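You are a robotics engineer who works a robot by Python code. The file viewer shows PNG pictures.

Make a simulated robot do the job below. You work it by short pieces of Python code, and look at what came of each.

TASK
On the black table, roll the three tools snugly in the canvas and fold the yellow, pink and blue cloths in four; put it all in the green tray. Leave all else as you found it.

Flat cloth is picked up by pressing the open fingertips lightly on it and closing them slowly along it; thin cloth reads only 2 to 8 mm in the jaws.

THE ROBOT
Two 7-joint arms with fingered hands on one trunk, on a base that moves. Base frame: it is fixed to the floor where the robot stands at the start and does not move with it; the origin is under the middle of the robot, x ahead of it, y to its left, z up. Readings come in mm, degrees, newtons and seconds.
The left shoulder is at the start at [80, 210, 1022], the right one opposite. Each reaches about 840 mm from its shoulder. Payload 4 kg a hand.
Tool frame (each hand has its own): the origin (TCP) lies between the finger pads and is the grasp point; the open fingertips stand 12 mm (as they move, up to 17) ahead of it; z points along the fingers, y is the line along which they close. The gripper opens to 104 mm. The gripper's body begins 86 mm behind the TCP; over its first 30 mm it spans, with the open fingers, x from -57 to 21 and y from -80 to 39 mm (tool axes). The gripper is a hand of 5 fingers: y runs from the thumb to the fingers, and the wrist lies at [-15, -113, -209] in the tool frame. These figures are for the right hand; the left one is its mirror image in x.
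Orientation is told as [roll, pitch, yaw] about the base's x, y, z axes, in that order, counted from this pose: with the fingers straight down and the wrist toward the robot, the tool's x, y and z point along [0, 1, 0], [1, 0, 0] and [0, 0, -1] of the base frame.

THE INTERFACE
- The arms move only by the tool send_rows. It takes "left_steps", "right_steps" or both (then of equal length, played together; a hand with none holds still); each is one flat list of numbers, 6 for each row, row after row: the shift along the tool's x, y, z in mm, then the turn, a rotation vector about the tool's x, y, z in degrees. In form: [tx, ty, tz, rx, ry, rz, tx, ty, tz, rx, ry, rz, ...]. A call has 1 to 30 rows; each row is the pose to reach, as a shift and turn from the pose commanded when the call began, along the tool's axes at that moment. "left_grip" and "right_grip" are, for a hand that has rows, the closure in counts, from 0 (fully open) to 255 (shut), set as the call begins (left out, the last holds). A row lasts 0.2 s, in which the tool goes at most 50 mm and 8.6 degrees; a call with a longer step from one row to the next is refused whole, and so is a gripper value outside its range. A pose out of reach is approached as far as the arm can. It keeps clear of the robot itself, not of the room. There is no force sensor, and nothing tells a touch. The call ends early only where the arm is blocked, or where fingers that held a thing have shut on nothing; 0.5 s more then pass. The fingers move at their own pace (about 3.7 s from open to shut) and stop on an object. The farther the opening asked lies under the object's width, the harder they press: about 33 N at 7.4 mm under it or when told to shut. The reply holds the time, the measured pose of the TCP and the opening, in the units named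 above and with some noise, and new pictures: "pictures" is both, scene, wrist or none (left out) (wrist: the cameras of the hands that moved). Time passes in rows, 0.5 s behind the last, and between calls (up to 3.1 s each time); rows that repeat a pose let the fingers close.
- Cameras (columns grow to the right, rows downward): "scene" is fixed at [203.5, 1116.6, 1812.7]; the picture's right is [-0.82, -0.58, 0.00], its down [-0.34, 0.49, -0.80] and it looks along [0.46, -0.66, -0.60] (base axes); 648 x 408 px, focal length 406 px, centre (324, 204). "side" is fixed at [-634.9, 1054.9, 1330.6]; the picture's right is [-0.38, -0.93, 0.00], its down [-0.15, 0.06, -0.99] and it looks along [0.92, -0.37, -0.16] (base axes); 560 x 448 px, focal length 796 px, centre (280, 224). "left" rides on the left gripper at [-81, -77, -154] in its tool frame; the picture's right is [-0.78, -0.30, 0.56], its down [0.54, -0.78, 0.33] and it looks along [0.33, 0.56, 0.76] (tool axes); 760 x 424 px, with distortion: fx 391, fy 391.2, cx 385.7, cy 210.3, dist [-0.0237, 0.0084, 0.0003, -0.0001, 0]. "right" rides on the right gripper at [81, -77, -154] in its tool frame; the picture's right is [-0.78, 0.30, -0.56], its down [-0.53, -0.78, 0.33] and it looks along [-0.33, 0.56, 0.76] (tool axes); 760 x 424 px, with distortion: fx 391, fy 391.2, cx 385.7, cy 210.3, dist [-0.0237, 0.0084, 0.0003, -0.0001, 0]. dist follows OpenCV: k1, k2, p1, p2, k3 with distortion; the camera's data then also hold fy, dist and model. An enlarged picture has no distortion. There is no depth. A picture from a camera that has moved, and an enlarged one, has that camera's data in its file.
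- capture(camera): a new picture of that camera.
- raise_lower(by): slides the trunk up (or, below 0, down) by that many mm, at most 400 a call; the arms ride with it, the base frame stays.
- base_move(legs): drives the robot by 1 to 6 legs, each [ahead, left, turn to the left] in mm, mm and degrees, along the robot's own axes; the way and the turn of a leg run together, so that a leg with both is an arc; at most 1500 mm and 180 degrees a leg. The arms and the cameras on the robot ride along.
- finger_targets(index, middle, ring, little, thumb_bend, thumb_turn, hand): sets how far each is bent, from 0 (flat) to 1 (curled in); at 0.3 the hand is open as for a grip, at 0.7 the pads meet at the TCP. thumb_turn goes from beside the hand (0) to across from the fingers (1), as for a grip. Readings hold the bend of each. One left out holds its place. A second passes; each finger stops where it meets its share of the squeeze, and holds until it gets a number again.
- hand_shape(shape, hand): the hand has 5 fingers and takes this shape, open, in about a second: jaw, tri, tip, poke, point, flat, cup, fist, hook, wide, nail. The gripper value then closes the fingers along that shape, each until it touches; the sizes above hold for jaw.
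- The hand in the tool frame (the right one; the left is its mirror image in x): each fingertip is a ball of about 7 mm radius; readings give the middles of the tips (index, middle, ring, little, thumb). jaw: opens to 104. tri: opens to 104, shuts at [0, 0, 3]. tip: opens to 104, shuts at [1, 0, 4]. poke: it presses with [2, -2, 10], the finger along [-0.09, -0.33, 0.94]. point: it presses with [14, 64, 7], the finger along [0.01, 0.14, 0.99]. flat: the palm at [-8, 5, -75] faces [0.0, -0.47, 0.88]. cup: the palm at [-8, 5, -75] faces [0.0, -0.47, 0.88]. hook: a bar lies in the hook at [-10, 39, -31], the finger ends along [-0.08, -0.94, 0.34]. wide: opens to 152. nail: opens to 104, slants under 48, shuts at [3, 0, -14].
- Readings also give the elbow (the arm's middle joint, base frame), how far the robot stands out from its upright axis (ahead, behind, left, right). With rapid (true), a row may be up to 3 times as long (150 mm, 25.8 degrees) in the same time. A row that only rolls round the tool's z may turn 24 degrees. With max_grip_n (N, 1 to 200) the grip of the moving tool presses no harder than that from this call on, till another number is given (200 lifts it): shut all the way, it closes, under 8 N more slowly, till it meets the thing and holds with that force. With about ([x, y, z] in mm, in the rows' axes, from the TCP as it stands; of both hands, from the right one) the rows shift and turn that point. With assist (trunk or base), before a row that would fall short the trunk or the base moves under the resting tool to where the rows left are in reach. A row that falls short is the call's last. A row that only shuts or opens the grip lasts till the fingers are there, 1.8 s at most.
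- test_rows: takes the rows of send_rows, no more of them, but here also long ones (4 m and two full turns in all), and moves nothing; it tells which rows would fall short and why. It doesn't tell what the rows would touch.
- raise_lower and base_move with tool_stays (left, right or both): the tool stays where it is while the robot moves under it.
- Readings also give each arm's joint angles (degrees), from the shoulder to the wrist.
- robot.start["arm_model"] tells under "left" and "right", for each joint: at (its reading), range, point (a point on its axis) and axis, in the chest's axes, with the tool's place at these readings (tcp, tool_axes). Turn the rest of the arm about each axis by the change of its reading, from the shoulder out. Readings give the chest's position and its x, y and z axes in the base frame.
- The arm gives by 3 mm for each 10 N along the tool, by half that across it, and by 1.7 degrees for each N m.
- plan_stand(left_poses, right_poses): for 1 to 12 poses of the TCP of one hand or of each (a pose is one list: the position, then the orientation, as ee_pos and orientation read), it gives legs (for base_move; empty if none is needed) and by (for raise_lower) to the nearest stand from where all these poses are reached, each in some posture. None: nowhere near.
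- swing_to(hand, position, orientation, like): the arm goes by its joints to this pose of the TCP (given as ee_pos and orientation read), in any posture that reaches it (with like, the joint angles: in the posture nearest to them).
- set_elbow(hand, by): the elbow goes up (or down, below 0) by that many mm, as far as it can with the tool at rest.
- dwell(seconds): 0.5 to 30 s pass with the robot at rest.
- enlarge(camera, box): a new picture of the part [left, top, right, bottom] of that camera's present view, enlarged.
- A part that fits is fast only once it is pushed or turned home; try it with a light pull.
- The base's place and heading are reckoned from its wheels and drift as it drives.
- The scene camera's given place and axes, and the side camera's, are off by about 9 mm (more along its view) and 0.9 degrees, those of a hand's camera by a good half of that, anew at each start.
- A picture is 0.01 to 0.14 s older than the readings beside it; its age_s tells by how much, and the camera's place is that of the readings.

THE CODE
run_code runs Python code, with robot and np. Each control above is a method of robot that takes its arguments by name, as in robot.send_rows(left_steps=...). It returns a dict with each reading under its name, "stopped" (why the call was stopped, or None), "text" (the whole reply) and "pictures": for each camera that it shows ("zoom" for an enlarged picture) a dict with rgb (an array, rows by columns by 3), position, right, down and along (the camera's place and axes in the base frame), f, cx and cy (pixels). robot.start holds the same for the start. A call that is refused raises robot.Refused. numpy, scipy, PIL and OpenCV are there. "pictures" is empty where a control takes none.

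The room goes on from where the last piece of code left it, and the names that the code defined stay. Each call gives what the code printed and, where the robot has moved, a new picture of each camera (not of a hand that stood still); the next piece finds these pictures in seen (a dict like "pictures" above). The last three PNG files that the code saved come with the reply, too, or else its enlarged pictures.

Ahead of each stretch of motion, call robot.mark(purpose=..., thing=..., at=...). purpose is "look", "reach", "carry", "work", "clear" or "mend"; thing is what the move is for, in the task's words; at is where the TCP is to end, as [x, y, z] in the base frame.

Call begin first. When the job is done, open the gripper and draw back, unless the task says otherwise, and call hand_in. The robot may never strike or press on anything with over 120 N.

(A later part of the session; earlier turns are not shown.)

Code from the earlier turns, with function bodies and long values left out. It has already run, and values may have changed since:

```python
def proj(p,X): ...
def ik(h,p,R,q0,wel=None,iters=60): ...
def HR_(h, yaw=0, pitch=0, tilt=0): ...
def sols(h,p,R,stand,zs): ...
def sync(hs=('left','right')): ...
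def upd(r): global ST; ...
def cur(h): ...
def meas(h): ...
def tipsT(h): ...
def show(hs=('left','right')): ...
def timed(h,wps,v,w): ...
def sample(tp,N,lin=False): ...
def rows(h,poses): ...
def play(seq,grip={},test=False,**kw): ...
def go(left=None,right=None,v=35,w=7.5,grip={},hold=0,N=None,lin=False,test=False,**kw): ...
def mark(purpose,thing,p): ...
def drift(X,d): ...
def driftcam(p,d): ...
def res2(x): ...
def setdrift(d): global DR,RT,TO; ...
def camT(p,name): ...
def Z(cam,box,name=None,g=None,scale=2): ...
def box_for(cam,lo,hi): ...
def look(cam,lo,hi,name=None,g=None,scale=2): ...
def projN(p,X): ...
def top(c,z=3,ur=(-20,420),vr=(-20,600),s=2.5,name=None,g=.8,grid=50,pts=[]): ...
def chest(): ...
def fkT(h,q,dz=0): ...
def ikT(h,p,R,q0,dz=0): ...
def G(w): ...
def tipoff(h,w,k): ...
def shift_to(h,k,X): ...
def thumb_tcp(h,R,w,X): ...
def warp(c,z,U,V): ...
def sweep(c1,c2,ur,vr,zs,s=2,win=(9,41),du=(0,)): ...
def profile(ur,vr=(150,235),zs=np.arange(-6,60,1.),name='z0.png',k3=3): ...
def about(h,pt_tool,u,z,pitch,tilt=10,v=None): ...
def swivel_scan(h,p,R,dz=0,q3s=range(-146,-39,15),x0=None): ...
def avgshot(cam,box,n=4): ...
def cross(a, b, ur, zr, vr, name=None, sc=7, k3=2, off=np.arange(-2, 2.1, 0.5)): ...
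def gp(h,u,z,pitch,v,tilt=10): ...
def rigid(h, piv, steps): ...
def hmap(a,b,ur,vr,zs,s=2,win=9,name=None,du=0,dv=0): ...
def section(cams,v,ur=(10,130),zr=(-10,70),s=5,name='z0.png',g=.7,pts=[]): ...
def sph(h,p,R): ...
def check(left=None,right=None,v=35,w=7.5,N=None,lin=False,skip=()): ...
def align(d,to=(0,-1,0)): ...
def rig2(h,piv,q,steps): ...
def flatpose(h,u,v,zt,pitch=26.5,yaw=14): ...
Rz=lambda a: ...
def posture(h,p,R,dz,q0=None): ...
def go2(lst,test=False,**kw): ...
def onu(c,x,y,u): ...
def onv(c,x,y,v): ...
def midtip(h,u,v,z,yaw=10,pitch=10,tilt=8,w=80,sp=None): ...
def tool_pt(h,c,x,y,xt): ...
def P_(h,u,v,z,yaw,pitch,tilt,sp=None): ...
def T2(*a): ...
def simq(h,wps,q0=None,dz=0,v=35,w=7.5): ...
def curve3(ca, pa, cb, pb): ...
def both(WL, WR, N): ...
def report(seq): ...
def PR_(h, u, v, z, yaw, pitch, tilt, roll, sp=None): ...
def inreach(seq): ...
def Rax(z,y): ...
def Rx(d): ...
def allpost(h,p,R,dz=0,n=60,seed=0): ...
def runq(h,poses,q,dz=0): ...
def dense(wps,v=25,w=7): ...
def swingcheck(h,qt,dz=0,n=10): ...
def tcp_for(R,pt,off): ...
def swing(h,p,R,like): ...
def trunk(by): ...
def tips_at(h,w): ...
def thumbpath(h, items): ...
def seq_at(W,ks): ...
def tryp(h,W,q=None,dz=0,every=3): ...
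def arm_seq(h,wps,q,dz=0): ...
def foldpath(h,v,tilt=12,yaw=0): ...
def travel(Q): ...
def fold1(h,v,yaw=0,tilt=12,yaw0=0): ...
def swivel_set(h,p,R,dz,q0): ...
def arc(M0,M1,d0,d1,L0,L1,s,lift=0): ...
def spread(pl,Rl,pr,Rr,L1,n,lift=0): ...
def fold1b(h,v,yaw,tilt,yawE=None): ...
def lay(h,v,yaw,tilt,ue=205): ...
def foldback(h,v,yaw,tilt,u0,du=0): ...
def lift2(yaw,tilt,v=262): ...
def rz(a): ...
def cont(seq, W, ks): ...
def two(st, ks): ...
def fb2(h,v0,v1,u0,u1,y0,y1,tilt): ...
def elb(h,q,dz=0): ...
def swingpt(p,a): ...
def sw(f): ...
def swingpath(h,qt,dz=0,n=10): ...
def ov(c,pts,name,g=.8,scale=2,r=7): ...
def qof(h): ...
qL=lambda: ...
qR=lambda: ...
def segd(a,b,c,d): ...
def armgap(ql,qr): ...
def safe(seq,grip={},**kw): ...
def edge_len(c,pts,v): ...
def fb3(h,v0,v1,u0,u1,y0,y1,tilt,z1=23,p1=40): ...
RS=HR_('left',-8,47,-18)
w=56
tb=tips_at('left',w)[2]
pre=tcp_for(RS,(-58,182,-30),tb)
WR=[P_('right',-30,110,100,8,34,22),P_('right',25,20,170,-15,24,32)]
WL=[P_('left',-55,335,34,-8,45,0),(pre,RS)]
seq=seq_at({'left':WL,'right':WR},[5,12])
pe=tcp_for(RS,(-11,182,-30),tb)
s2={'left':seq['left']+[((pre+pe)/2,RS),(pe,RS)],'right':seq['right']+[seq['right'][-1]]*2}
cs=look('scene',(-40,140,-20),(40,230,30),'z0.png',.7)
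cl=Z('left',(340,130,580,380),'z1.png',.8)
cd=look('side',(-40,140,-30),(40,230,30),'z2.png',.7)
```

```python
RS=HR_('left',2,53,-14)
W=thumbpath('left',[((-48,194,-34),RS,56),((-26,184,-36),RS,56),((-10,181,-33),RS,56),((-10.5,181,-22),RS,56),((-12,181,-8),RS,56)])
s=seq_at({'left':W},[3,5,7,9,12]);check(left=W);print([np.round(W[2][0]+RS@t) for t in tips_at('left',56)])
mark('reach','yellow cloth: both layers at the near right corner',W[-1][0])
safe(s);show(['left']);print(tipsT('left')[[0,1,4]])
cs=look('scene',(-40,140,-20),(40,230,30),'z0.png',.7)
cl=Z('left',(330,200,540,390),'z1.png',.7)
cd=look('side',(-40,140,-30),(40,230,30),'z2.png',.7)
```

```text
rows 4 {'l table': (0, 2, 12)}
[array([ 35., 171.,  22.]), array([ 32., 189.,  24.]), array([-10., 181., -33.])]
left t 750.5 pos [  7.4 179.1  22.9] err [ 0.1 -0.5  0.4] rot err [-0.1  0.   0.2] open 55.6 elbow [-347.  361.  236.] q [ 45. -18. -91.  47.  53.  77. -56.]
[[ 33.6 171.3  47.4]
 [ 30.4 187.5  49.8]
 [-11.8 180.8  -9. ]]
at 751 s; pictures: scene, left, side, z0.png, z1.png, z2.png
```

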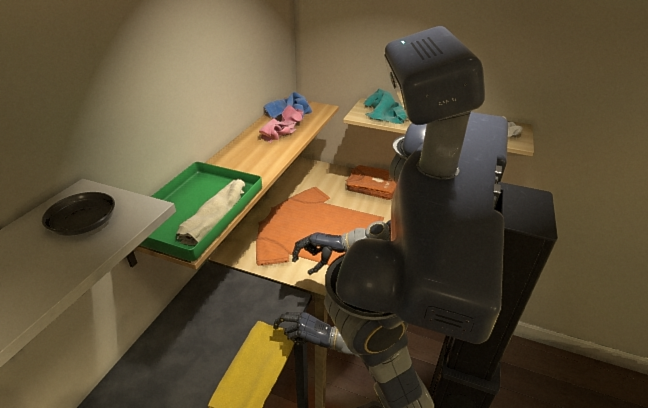

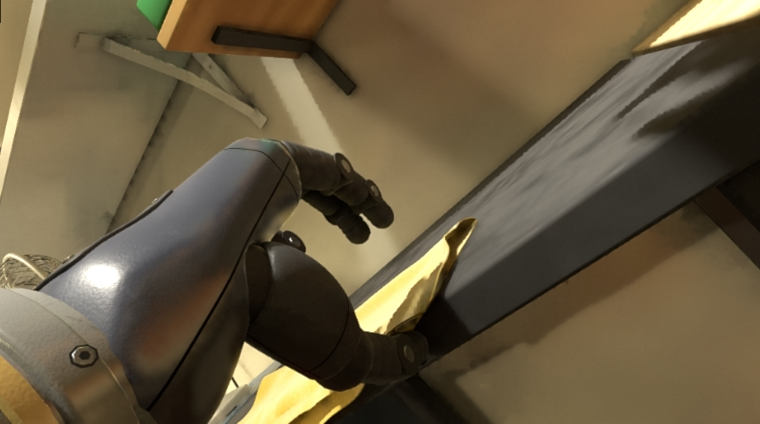

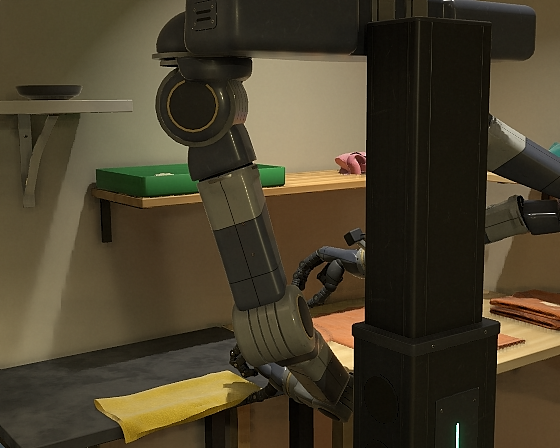

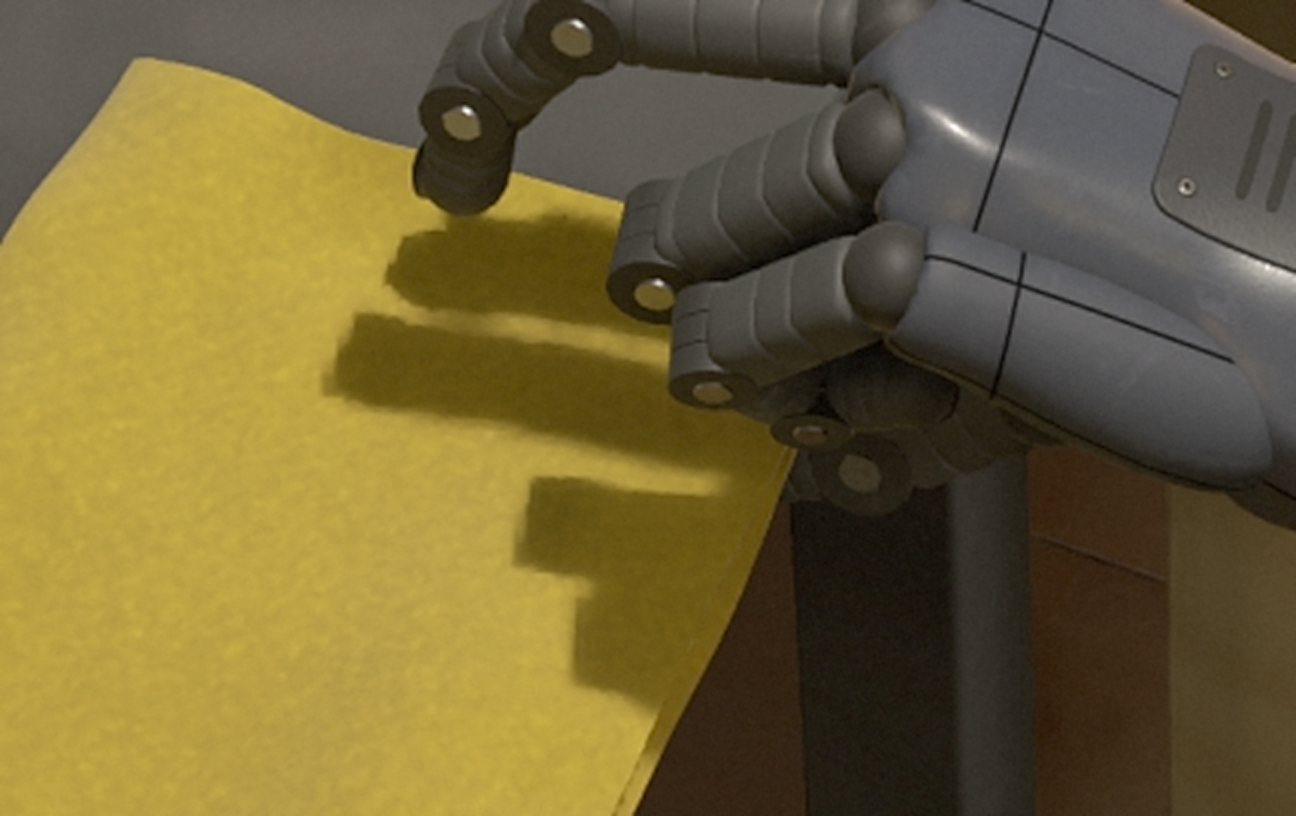

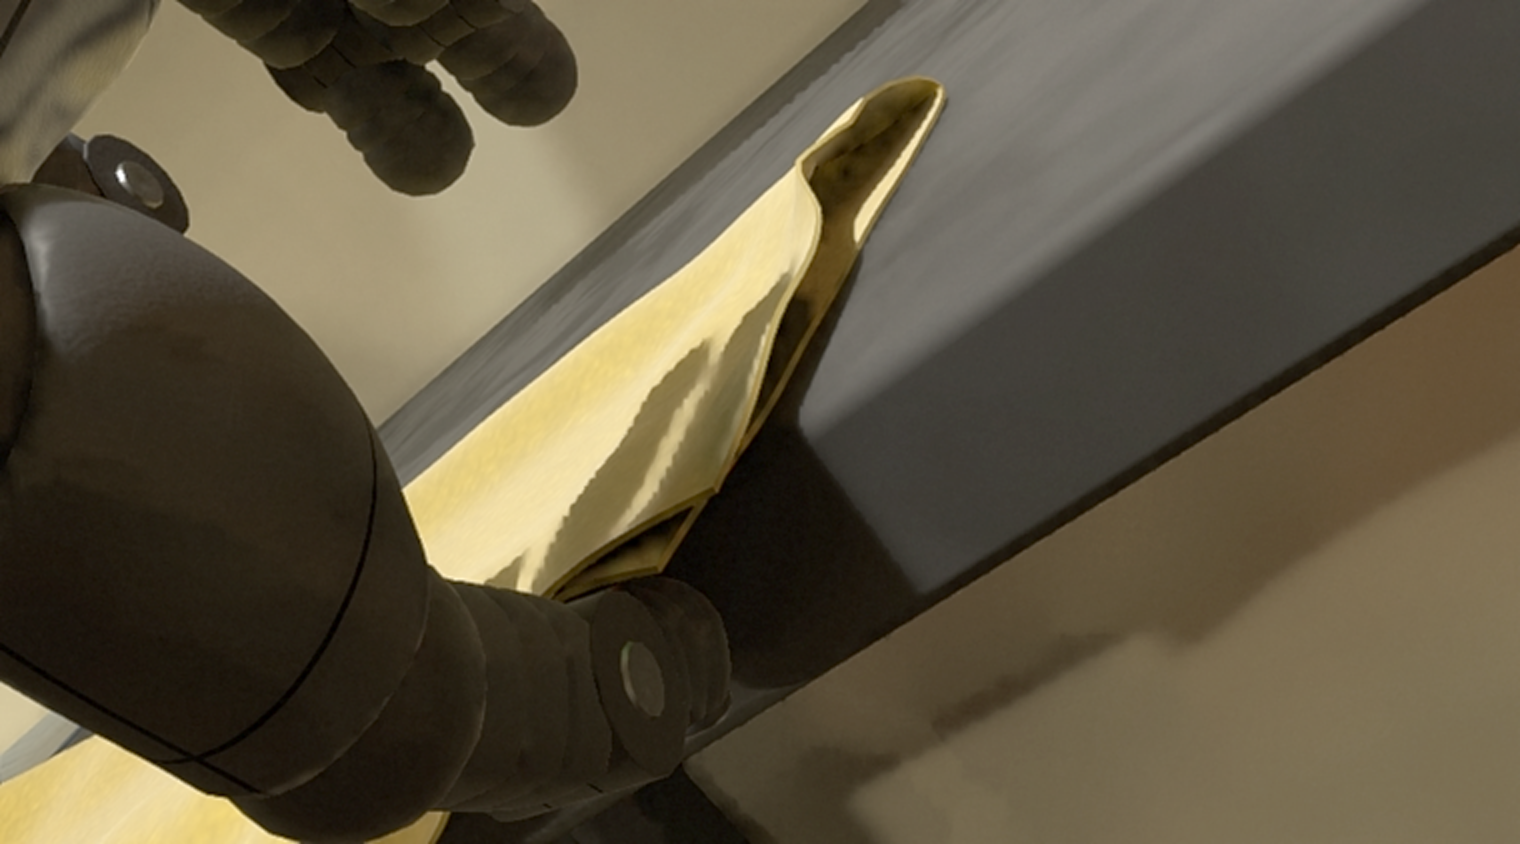

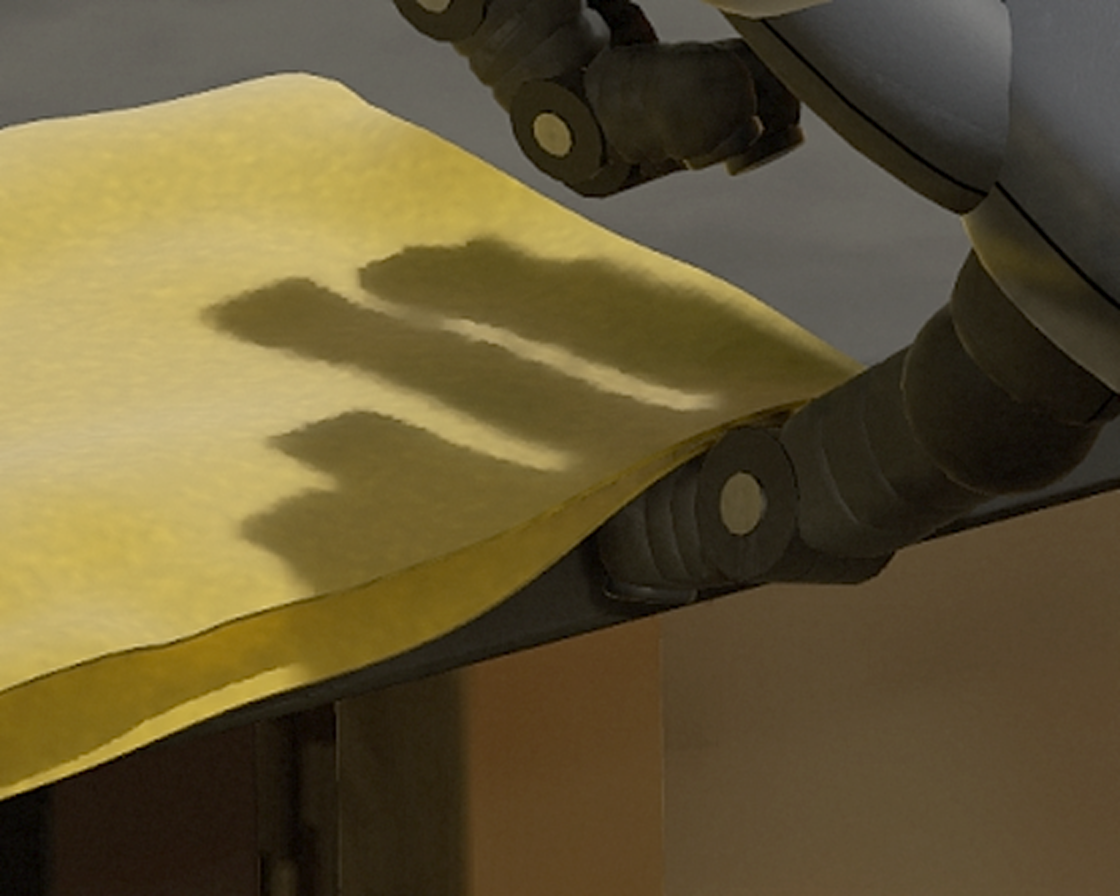

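```python
W=thumbpath('left',[((-10.5,181,0),RS,42),((-9.5,181,3),RS,24),((-9,181,5),RS,0)])
s=seq_at({'left':W},[3,6,10]);s['left']+=[s['left'][-1]]*1
safe(s,{'left':255},max_grip_n=20);show(['left']);print(tipsT('left')[[0,1,4]])
cs=look('scene',(-40,140,-20),(40,230,30),'z0.png',.7)
cl=Z('left',(330,200,540,390),'z1.png',.7)
cd=look('side',(-40,140,-30),(40,230,30),'z2.png',.7)
```

```text
left t 753.2 pos [ -6.3 180.1  13.9] err [ 0.2 -0.1  0.8] rot err [-0.1 -0.2  0.2] open 0.0 elbow [-349.  358.  238.] q [ 45. -19. -91.  44.  52.  79. -54.]
[[ -0.6 170.2  11.8]
 [ -0.3 191.3  14.6]
 [ -9.8 181.8   0.9]]
at 754 s; pictures: scene, left, side, z0.png, z1.png, z2.png
```

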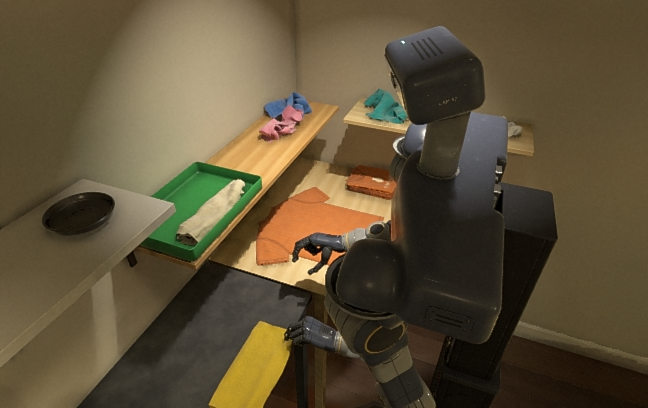

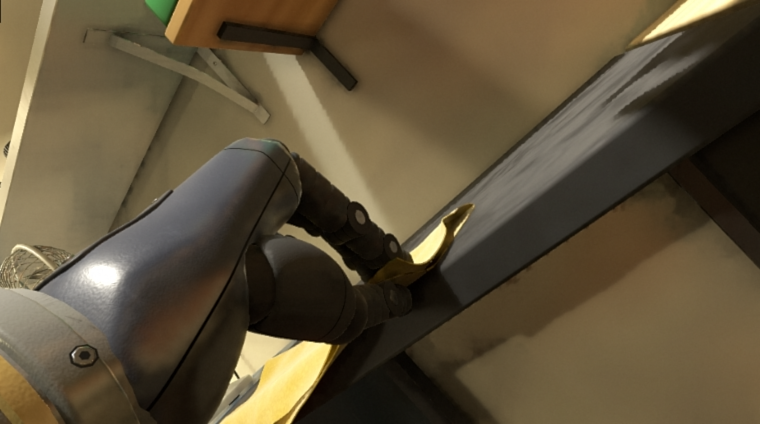

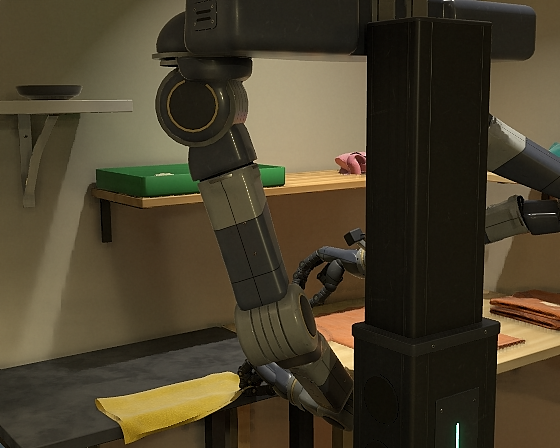

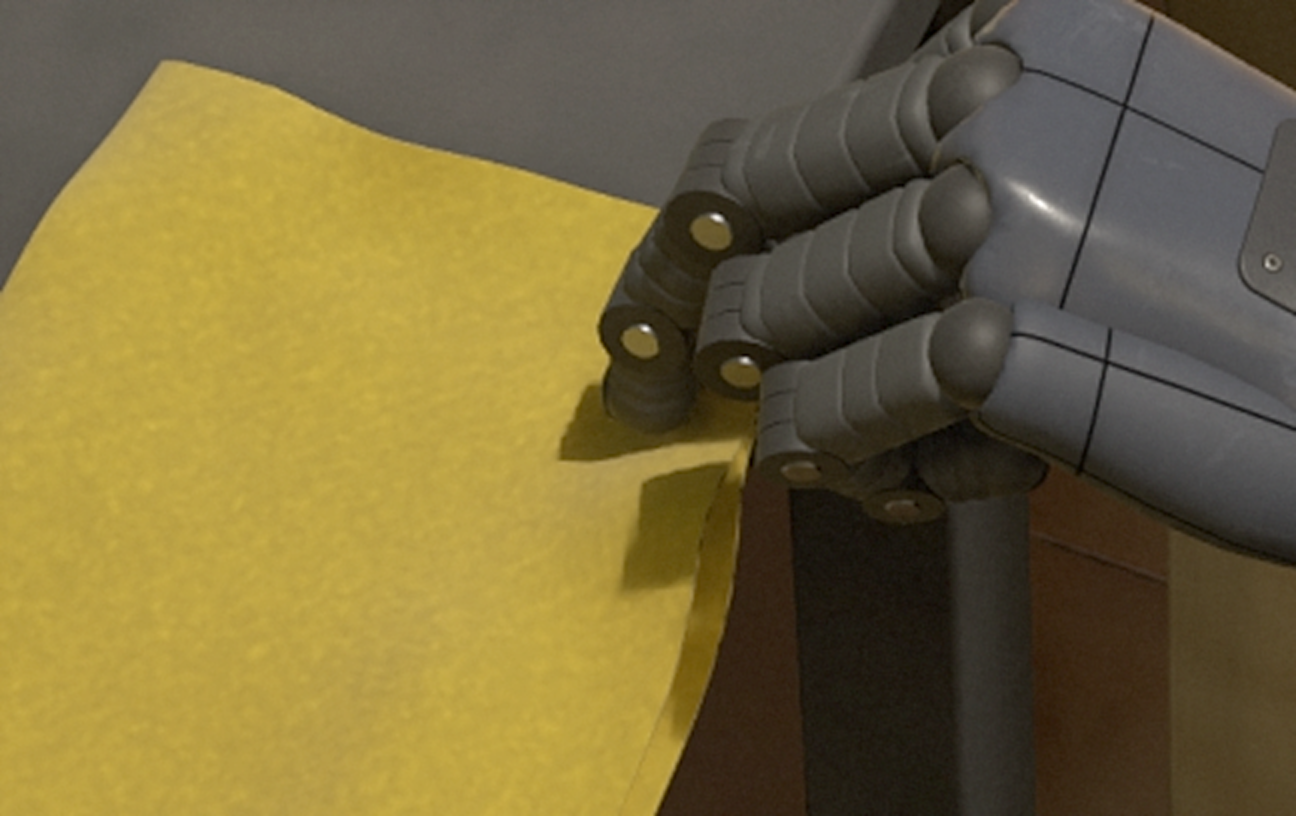

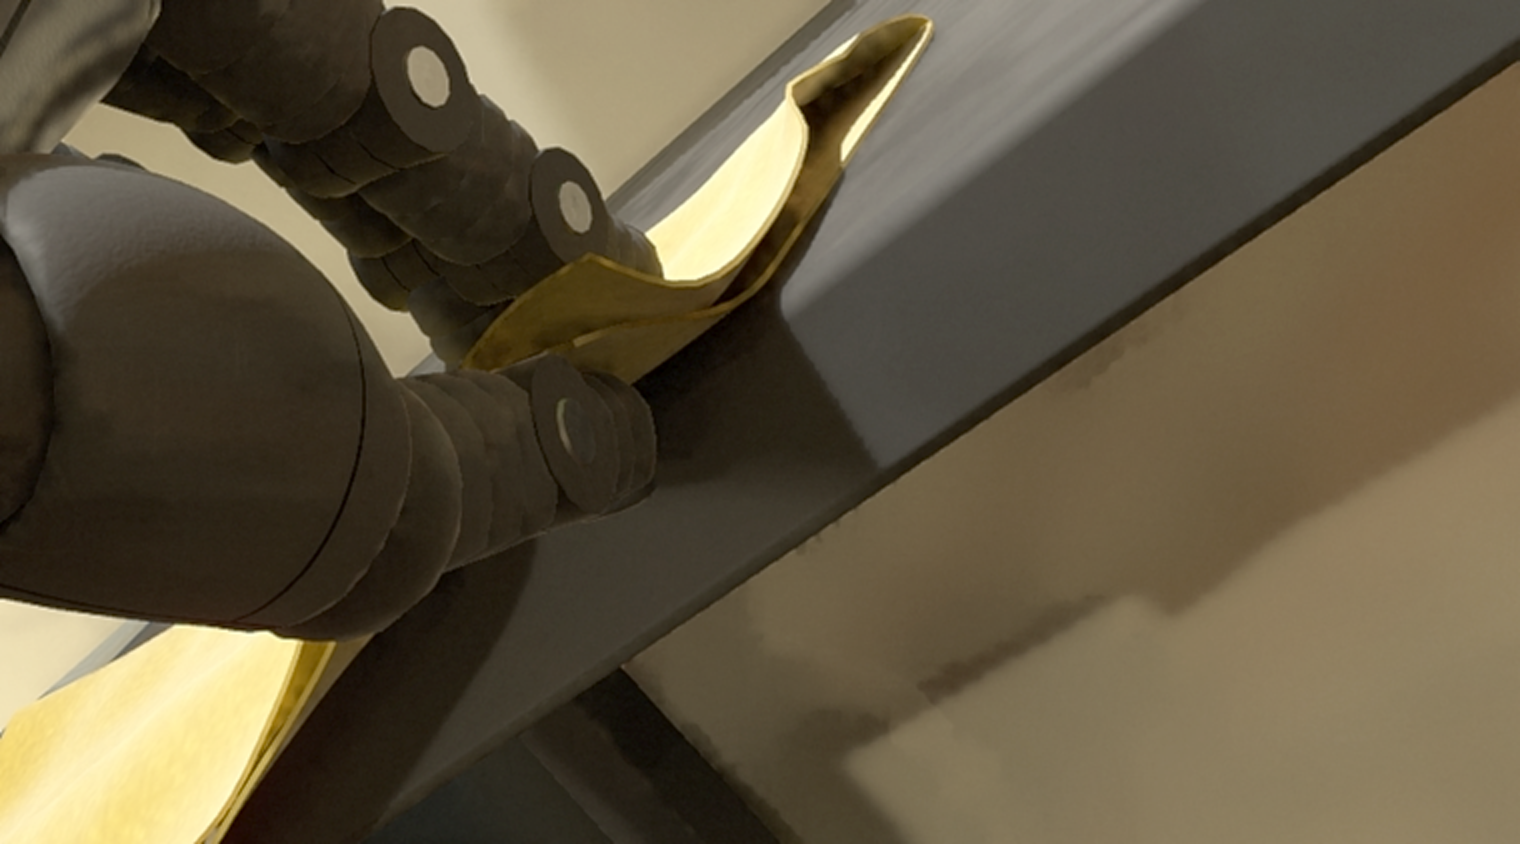

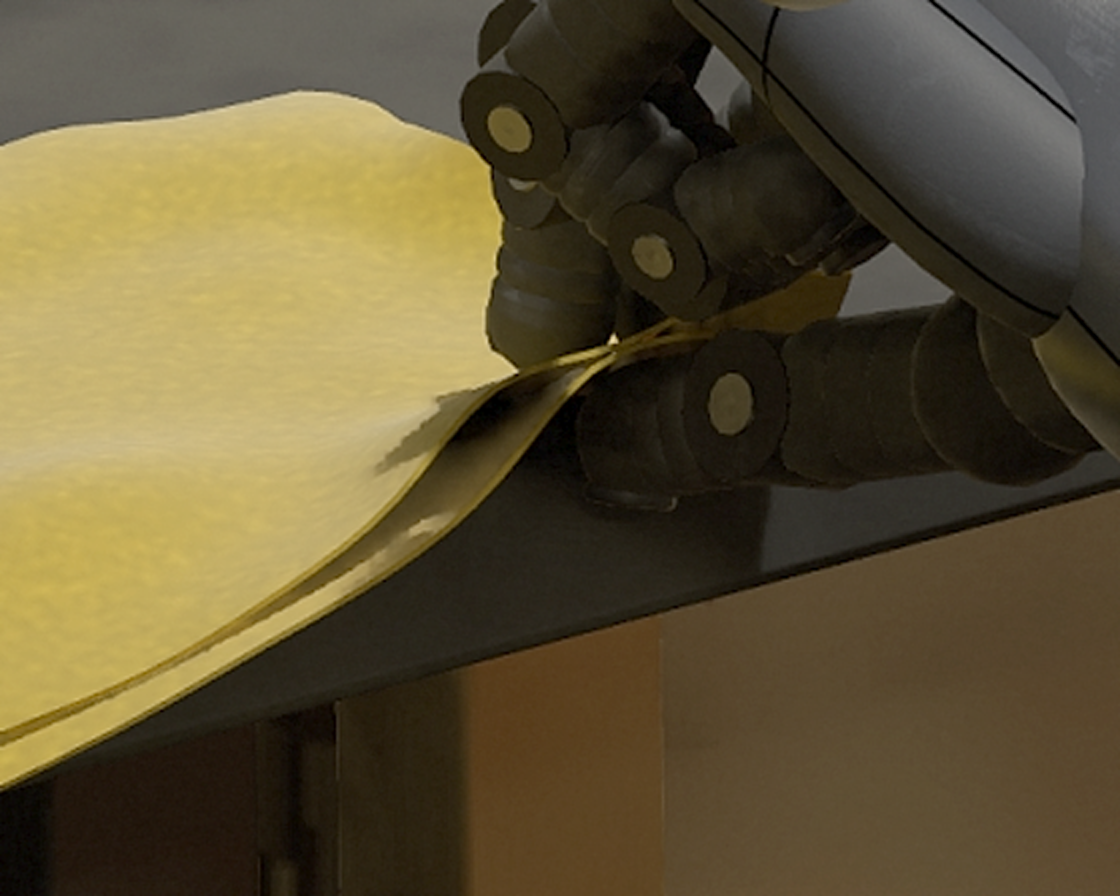

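```python
e1=np.array([.58,.27,.77]);e2=np.array([.74,.1,-.67]);a=26
E1,E2=rz(a)@e1,rz(a)@e2;t=np.radians(35)
Rr=rz(4)@Rax(np.sin(t)*E1+np.cos(t)*E2,-np.cross(E1,E2));print(Rr.round(2))
pl=np.array([55,262,286.]);ap=pl+rz(a)@(np.array([6,227,235.])-np.array([55,268,286.]));p=ap+18*(E1+E2);print(ap,p)
WLs={'A':[P_('left',-10,205,62,6,46,-2),P_('left',-10,240,135,12,32,18),P_('left',-5,265,215,10,18,32),P_('left',35,266,275,-8,14,24),P_('left',55,262,286,-26,12,12)],
     'B':[P_('left',-5,205,62,6,46,-2),P_('left',5,240,135,10,32,14),P_('left',25,262,215,2,18,20),P_('left',45,264,272,-14,14,16),P_('left',55,262,286,-26,12,12)]}
WR=[P_('right',10,45,175,-14,22,36),P_('right',5,65,195,-16,18,45),P_('right',0,90,220,-22,12,58),P_('right',-5,120,238,-32,6,74),(p-80*Rr[:,2],Rr)]
for k,WL in WLs.items():
    s=seq_at({'left':WL,'right':WR},[4,8,13,17,21]);report(s);print(k,inreach(s))
    for h,q in(('left',qL()),('right',qR())):
        m=runq(h,s[h],q);print(h,m[:4],m[4][-1].round(),[elb(h,x).round() for x in m[4][::5]])
```

```text
[[-0.   0.7  0.7]
 [ 0.2 -0.7  0.7]
 [ 1.   0.1 -0.1]]
[ 28.9 203.7 235. ] [ 47.4 220.1 236.8]
rows 21 span 124 205 {'hands': (92, 20, (11, 12))}
A True
left (7, np.float64(0.0), 136, 19) [ -12.   14.  -37.  126.  -37. -107.   58.] [array([-364.,  386.,  238.]), array([-454.,  454.,  290.]), array([-462.,  420.,  293.]), array([-381.,  409.,  244.]), array([-207.,  411.,  228.])]
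right (6, np.float64(0.0), 8, 11) [ 31. -60. -24. 112. 134. -35. -84.] [array([-423., -207.,  360.]), array([-414., -221.,  369.]), array([-435., -197.,  359.]), array([-496.,  -67.,  338.]), array([-498.,  122.,  386.])]
rows 21 span 124 205 {'hands': (92, 20, (11, 12))}
left hand would fall short: row 11 (row 11: the arm would meet the robot's body; short by 17.0 mm and 3.0 degrees; another posture of the arm reaches the last pose; with assist the robot looks for a place from which the rows are in reach)
B False
left (2, np.float64(0.0), 30, 19) [ 67. -64. -85. 126. -67. -51.  17.] [array([-363.,  386.,  238.]), array([-454.,  436.,  288.]), array([-455.,  303.,  313.]), array([-401.,  201.,  352.]), array([-390.,  169.,  391.])]
right (6, np.float64(0.0), 8, 11) [ 31. -60. -24. 112. 134. -35. -84.] [array([-423., -207.,  360.]), array([-414., -221.,  369.]), array([-435., -197.,  359.]), array([-496.,  -67.,  338.]), array([-498.,  122.,  386.])]
at 754 s; pictures: scene, side
```

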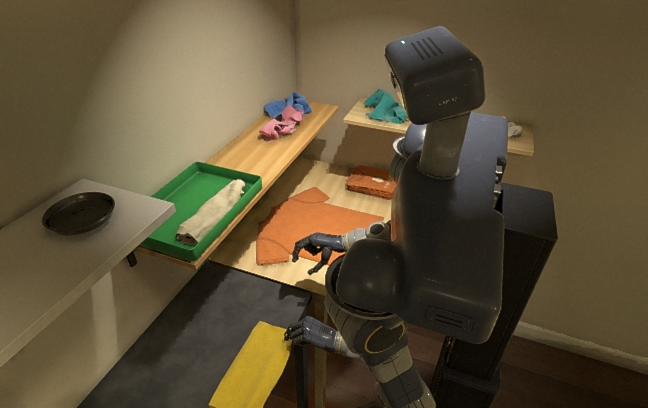

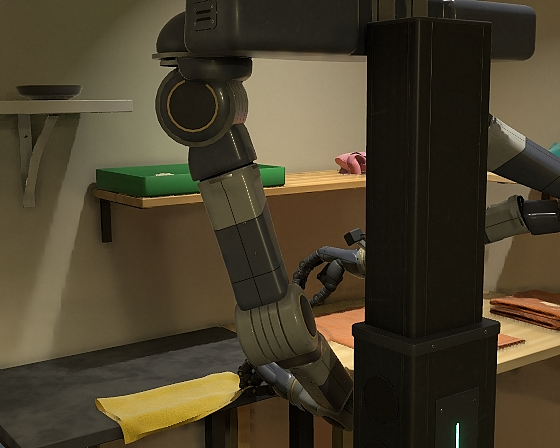

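```python
WL=[P_('left',-6,205,62,8,46,0),P_('left',-4,240,135,14,32,22),P_('left',5,265,215,12,18,36),P_('left',52,262,275,-6,14,26),P_('left',76,256,288,-26,12,12)]
WR=[P_('right',15,45,175,-14,22,36),P_('right',15,62,195,-15,18,45),P_('right',18,85,218,-19,13,56),P_('right',20,110,234,-25,9,68),P_('right',22,132,241,-32,5,80)]
s=seq_at({'left':WL,'right':WR},[4,8,13,17,22]);report(s)
for h,q in(('left',qL()),('right',qR())):
    m=runq(h,s[h],q);print(h,m[:4],m[4][-1].round(),[elb(h,x).round() for x in m[4][::5]])
mark('work','yellow cloth: lift the strip for the second fold',WL[-1][0])
safe(s);show()
```

```text
rows 22 span 143 205 {}
left (12, np.float64(0.0), 151, 21) [ -40.   15.   -4.  122.  -40. -101.   51.] [array([-366.,  388.,  239.]), array([-444.,  470.,  286.]), array([-433.,  494.,  285.]), array([-351.,  447.,  235.]), array([-235.,  388.,  224.])]
right (9, np.float64(0.0), 164, 6) [ -6. -42.  -4. 117. 131. -14. -55.] [array([-421., -209.,  359.]), array([-404., -227.,  368.]), array([-406., -221.,  361.]), array([-437., -164.,  329.]), array([-474.,  -53.,  310.])]
left t 758.8 pos [ 77.4 256.5 287.6] err [ 1.4  0.5 -0.4] rot err [-0.1  0.2 -0.1] open 0.0 elbow [-214.  382.  228.] q [ -34.   16.  -10.  122.  -39. -102.   53.]
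right t 758.8 pos [ 24.  130.1 240.4] err [ 2.  -1.9 -0.6] rot err [ 0.1  0.3 -0. ] open 40.8 elbow [-477.  -28.  312.] q [ -5. -42.  -3. 117. 127. -15. -52.]
at 759 s; pictures: scene, right, left, side
```

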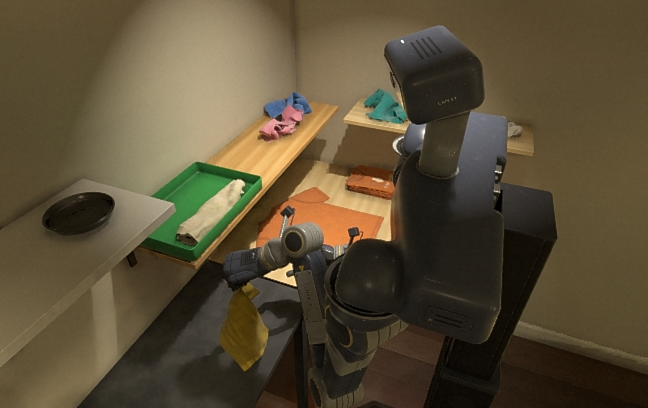

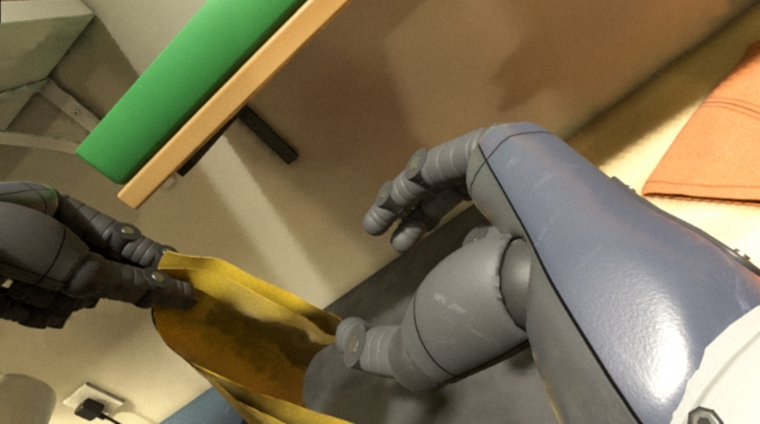

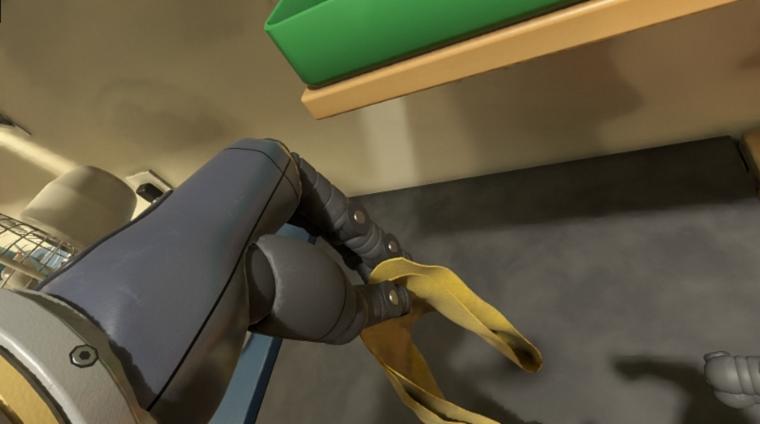

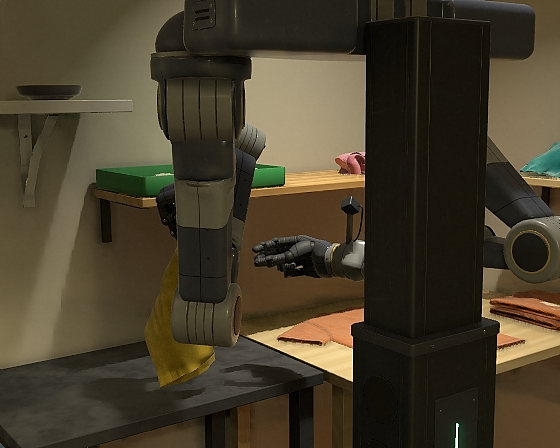

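```python
cs=look('scene',(10,170,190),(110,280,300),'z0.png',.6)
cl=look('left',(10,170,200),(100,270,295),'z1.png',.8)
cr=look('right',(20,180,200),(100,270,295),'z2.png',.8)
cd=look('side',(10,170,190),(110,280,300))
```

```text
at 762 s; pictures: z0.png, z1.png, z2.png
```

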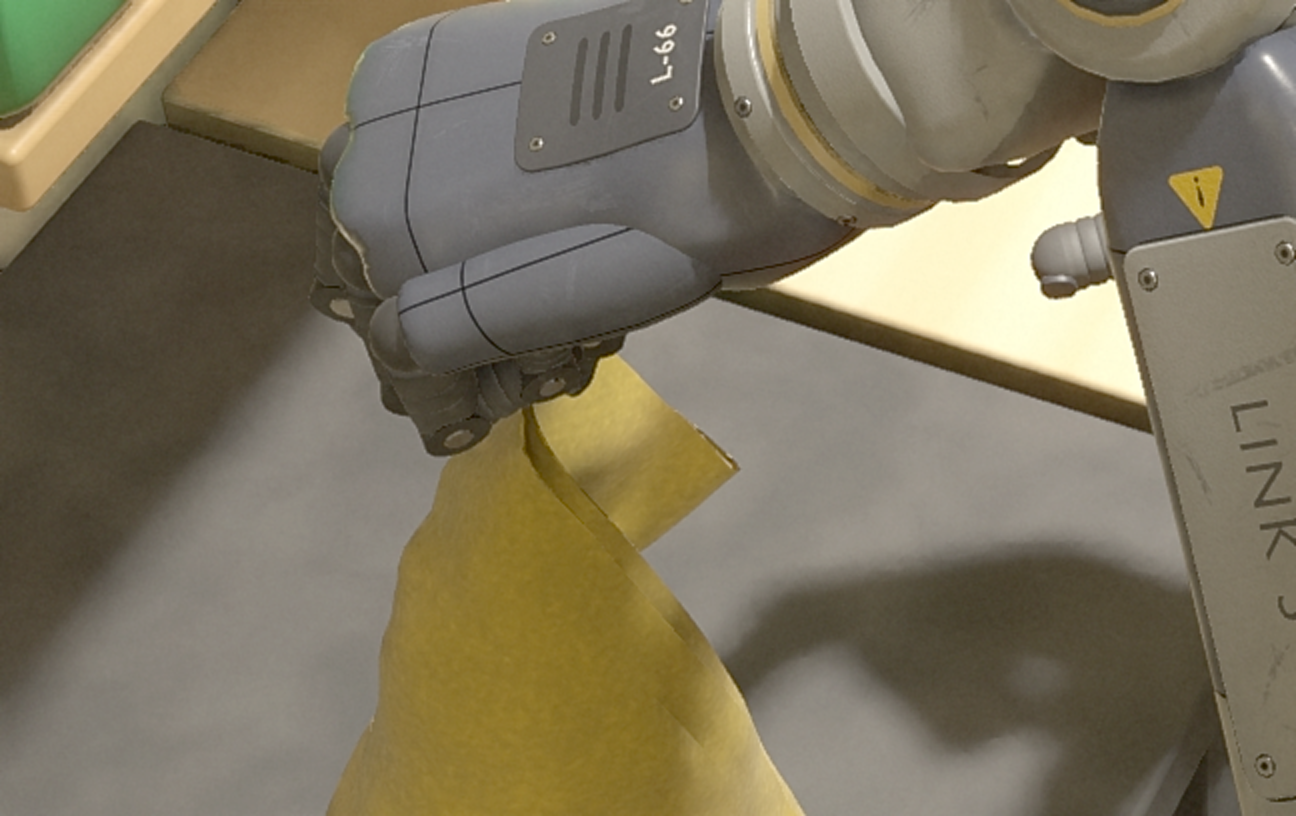

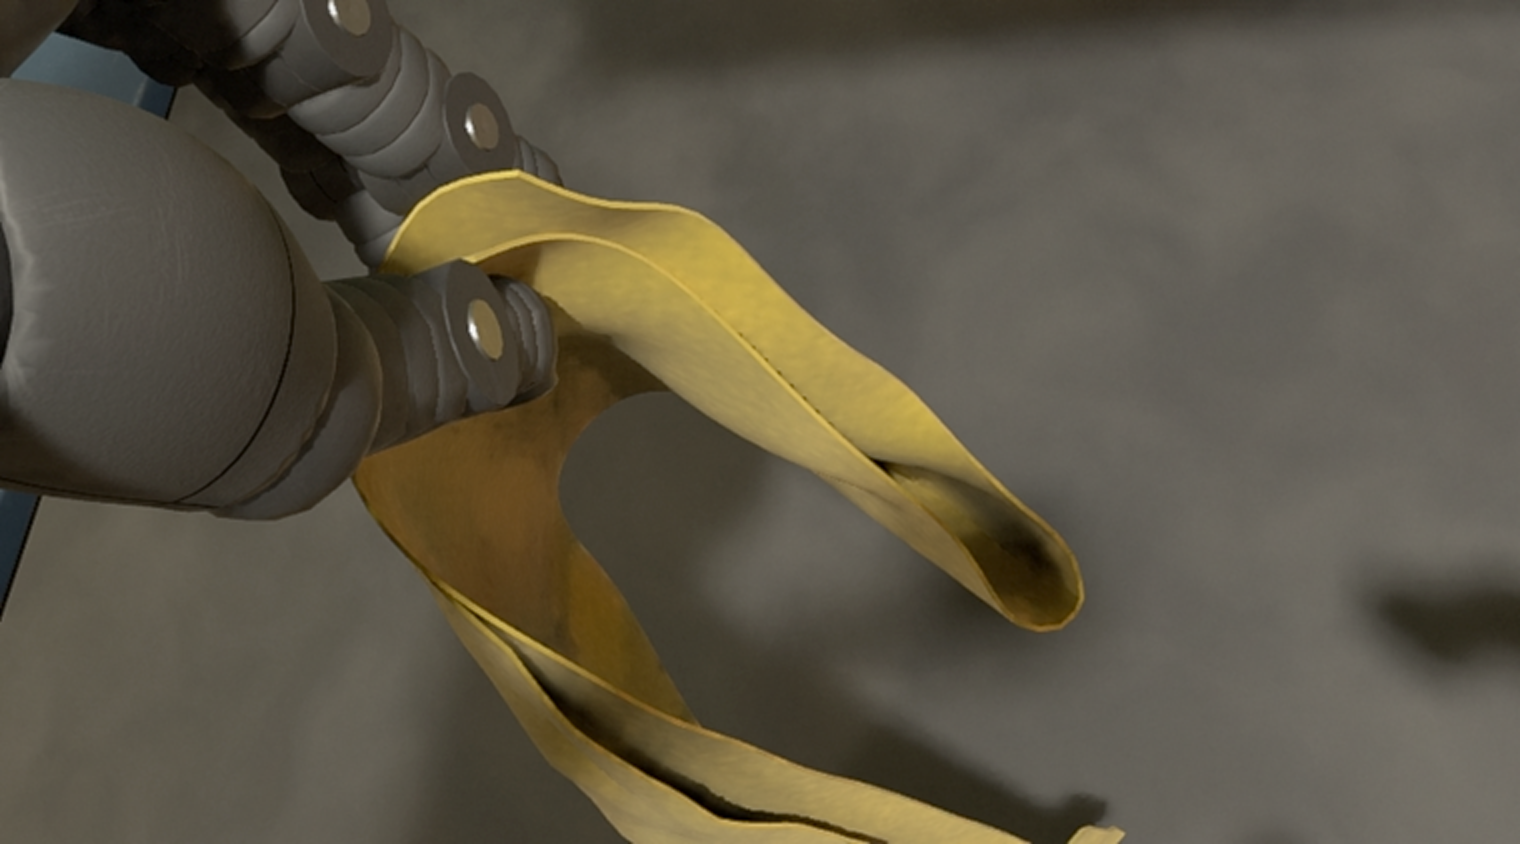

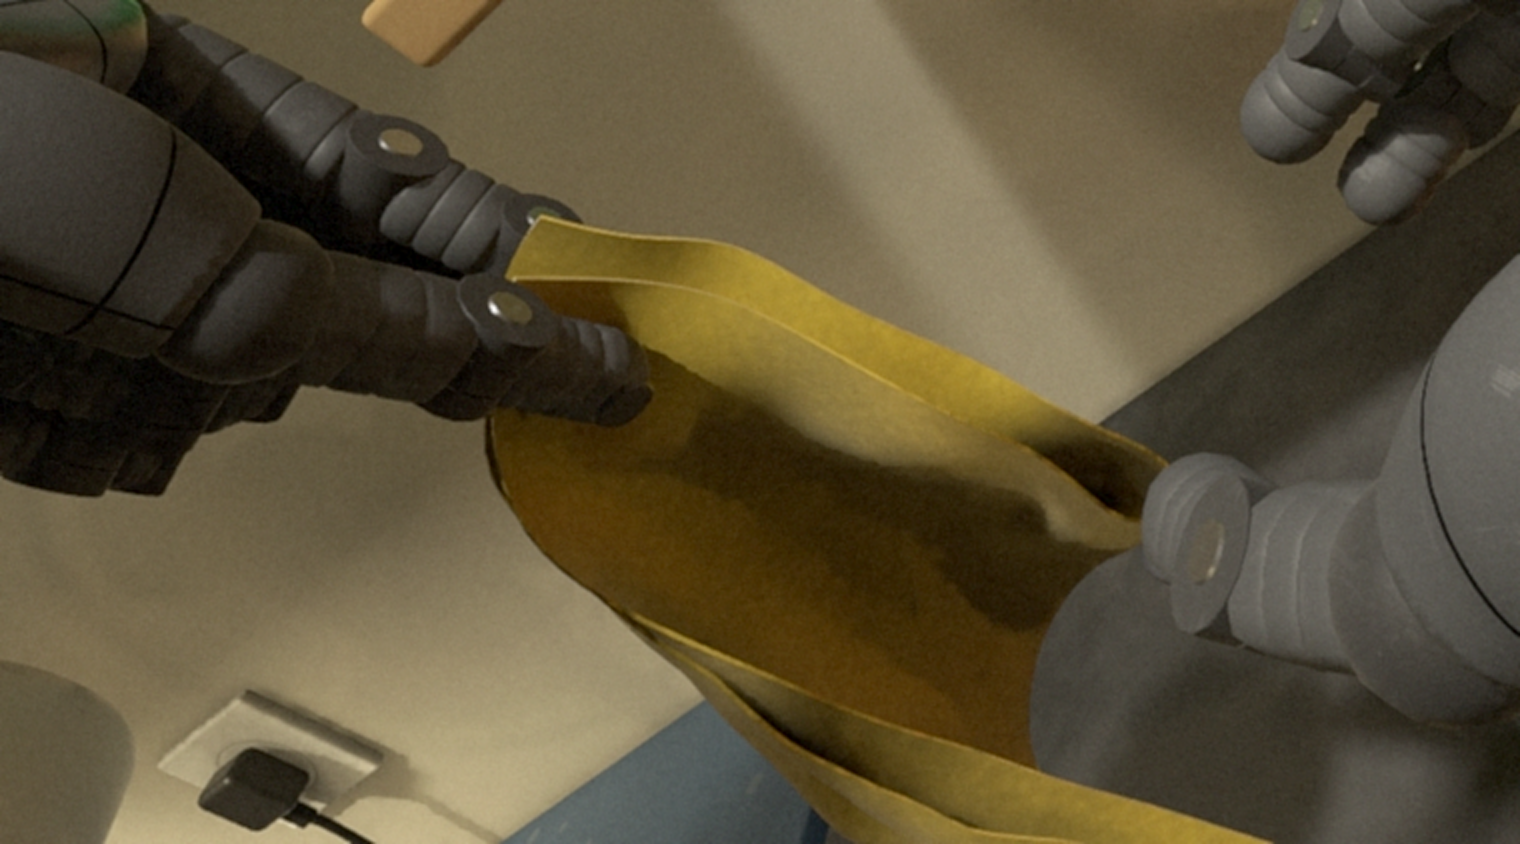

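```python
near_l=[(470,260),(520,242),(570,235),(640,258),(700,305),(760,360),(820,418),(880,468),(940,520),(975,570),(1005,615),(1040,631)]
far_l=[(520,172),(580,196),(640,205),(690,210),(740,255),(800,308),(860,353),(920,397),(980,465),(1040,515),(1075,560),(1083,600),(1065,625)]
near_r=[(510,278),(600,280),(690,290),(780,327),(870,373),(950,415),(1030,447),(1090,492),(1135,520)]
far_r=[(540,215),(640,236),(730,245),(840,300),(960,355),(1060,407),(1130,440),(1165,463)]
A=np.array(curve3(cr,near_r,cl,near_l));B=np.array(curve3(cr,far_r,cl,far_l));print(A);print(B)
print('apex',T2((cl,1055,628),(cs,738,468)))
print('fold',np.array(curve3(cs,[(720,485),(690,510),(642,548)],cl,[(1020,625),(960,585),(900,540),(830,482),(770,452),(700,412),(665,392),(620,398),(580,430)])))
print('fold r',np.array(curve3(cs,[(720,485),(690,510),(642,548)],cr,[(1200,535),(1140,547),(1100,565),(1060,605),(1035,665),(1030,730)])))
```

```text
[[ 68.6 243.2 304.    0. ]
 [ 77.2 241.  292.1   0. ]
 [ 80.8 234.7 279.5   0. ]
 [ 76.4 226.3 265.    0. ]
 [ 72.8 220.  248.8   0. ]
 [ 73.8 218.  231.8   0. ]
 [ 54.1 197.7 228.2   0. ]
 [ 78.2 216.8 196.9   0. ]
 [ 63.4 204.3 196.3   0. ]]
[[ 76.8 236.4 307.    0. ]
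 [ 81.4 232.  292.4   0.1]
 [ 79.4 220.7 281.5   0. ]
 [ 80.6 217.2 260.4   0. ]
 [ 83.2 213.2 235.8   0. ]
 [ 77.7 204.9 217.    0. ]
 [ 77.1 200.8 202.3   0. ]
 [ 82.3 203.7 189.5   0. ]]
apex (array([ 62.2, 200.2, 195.1]), [1.4, 1.4])
fold [[ 63.3 205.4 194.    0.6]
 [ 68.1 210.7 188.6   0.1]
 [ 75.6 220.9 183.2   0. ]]
fold r [[ 66.2 199.2 184.2   1.3]
 [ 72.2 204.2 178.7   0.8]
 [ 81.9 211.9 170.2   0.2]]
at 762 s; pictures: none, as the robot has not moved
```

```python
O=np.array(curve3(cr,[(520,515),(580,585),(640,617),(760,670),(900,725),(1040,772),(1200,825)],cl,[(355,475),(390,535),(440,585),(540,645),(620,695),(700,728),(850,778),(1000,832)]));print(O)
Rr=HR_('right',-34,4,90);pq=np.array([76.5,220,203.5])-2*Rr[:,2]
print(Rr.round(2),[np.round(pq+Rr@t) for t in tips_at('right',38)])
s=seq_at({'right':[(pq-45*Rr[:,2],Rr),(pq,Rr)]},[4,8]);print(inreach(s));check(right=[(pq,Rr)])
m=runq('right',s['right'],qR());print(m[:4],[elb('right',x).round() for x in m[4][::3]])
pts=[(pq,(255,255,255))]+[(pq+Rr@t,c) for t,c in zip(tips_at('right',38),[(255,0,0),(0,255,0),(0,160,255)])]
ov(cl,pts,'z1.png');ov(cs,pts,'z0.png')
```

```text
[[ 41.8 255.8 280.2   0. ]
 [ 52.7 275.4 259.7   0.4]
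 [ 48.6 270.6 249.6   0. ]
 [ 47.9 266.3 226.9   0. ]
 [ 46.4 258.7 200.4   0. ]
 [ 49.1 254.1 169.7   0.1]
 [ 53.1 248.3 129.8   0.1]]
[[-0.1  0.8  0.6]
 [ 0.  -0.6  0.8]
 [ 1.   0.1 -0. ]] [array([ 99., 208., 214.]), array([100., 207., 196.]), array([ 55., 236., 202.])]
True
rows 4 {}
(22, np.float64(0.0), 87, 8) [array([-469.,   -1.,  303.]), array([-441.,   44.,  285.]), array([-423.,   57.,  276.])]
at 762 s; pictures: scene, side, z1.png, z0.png
```

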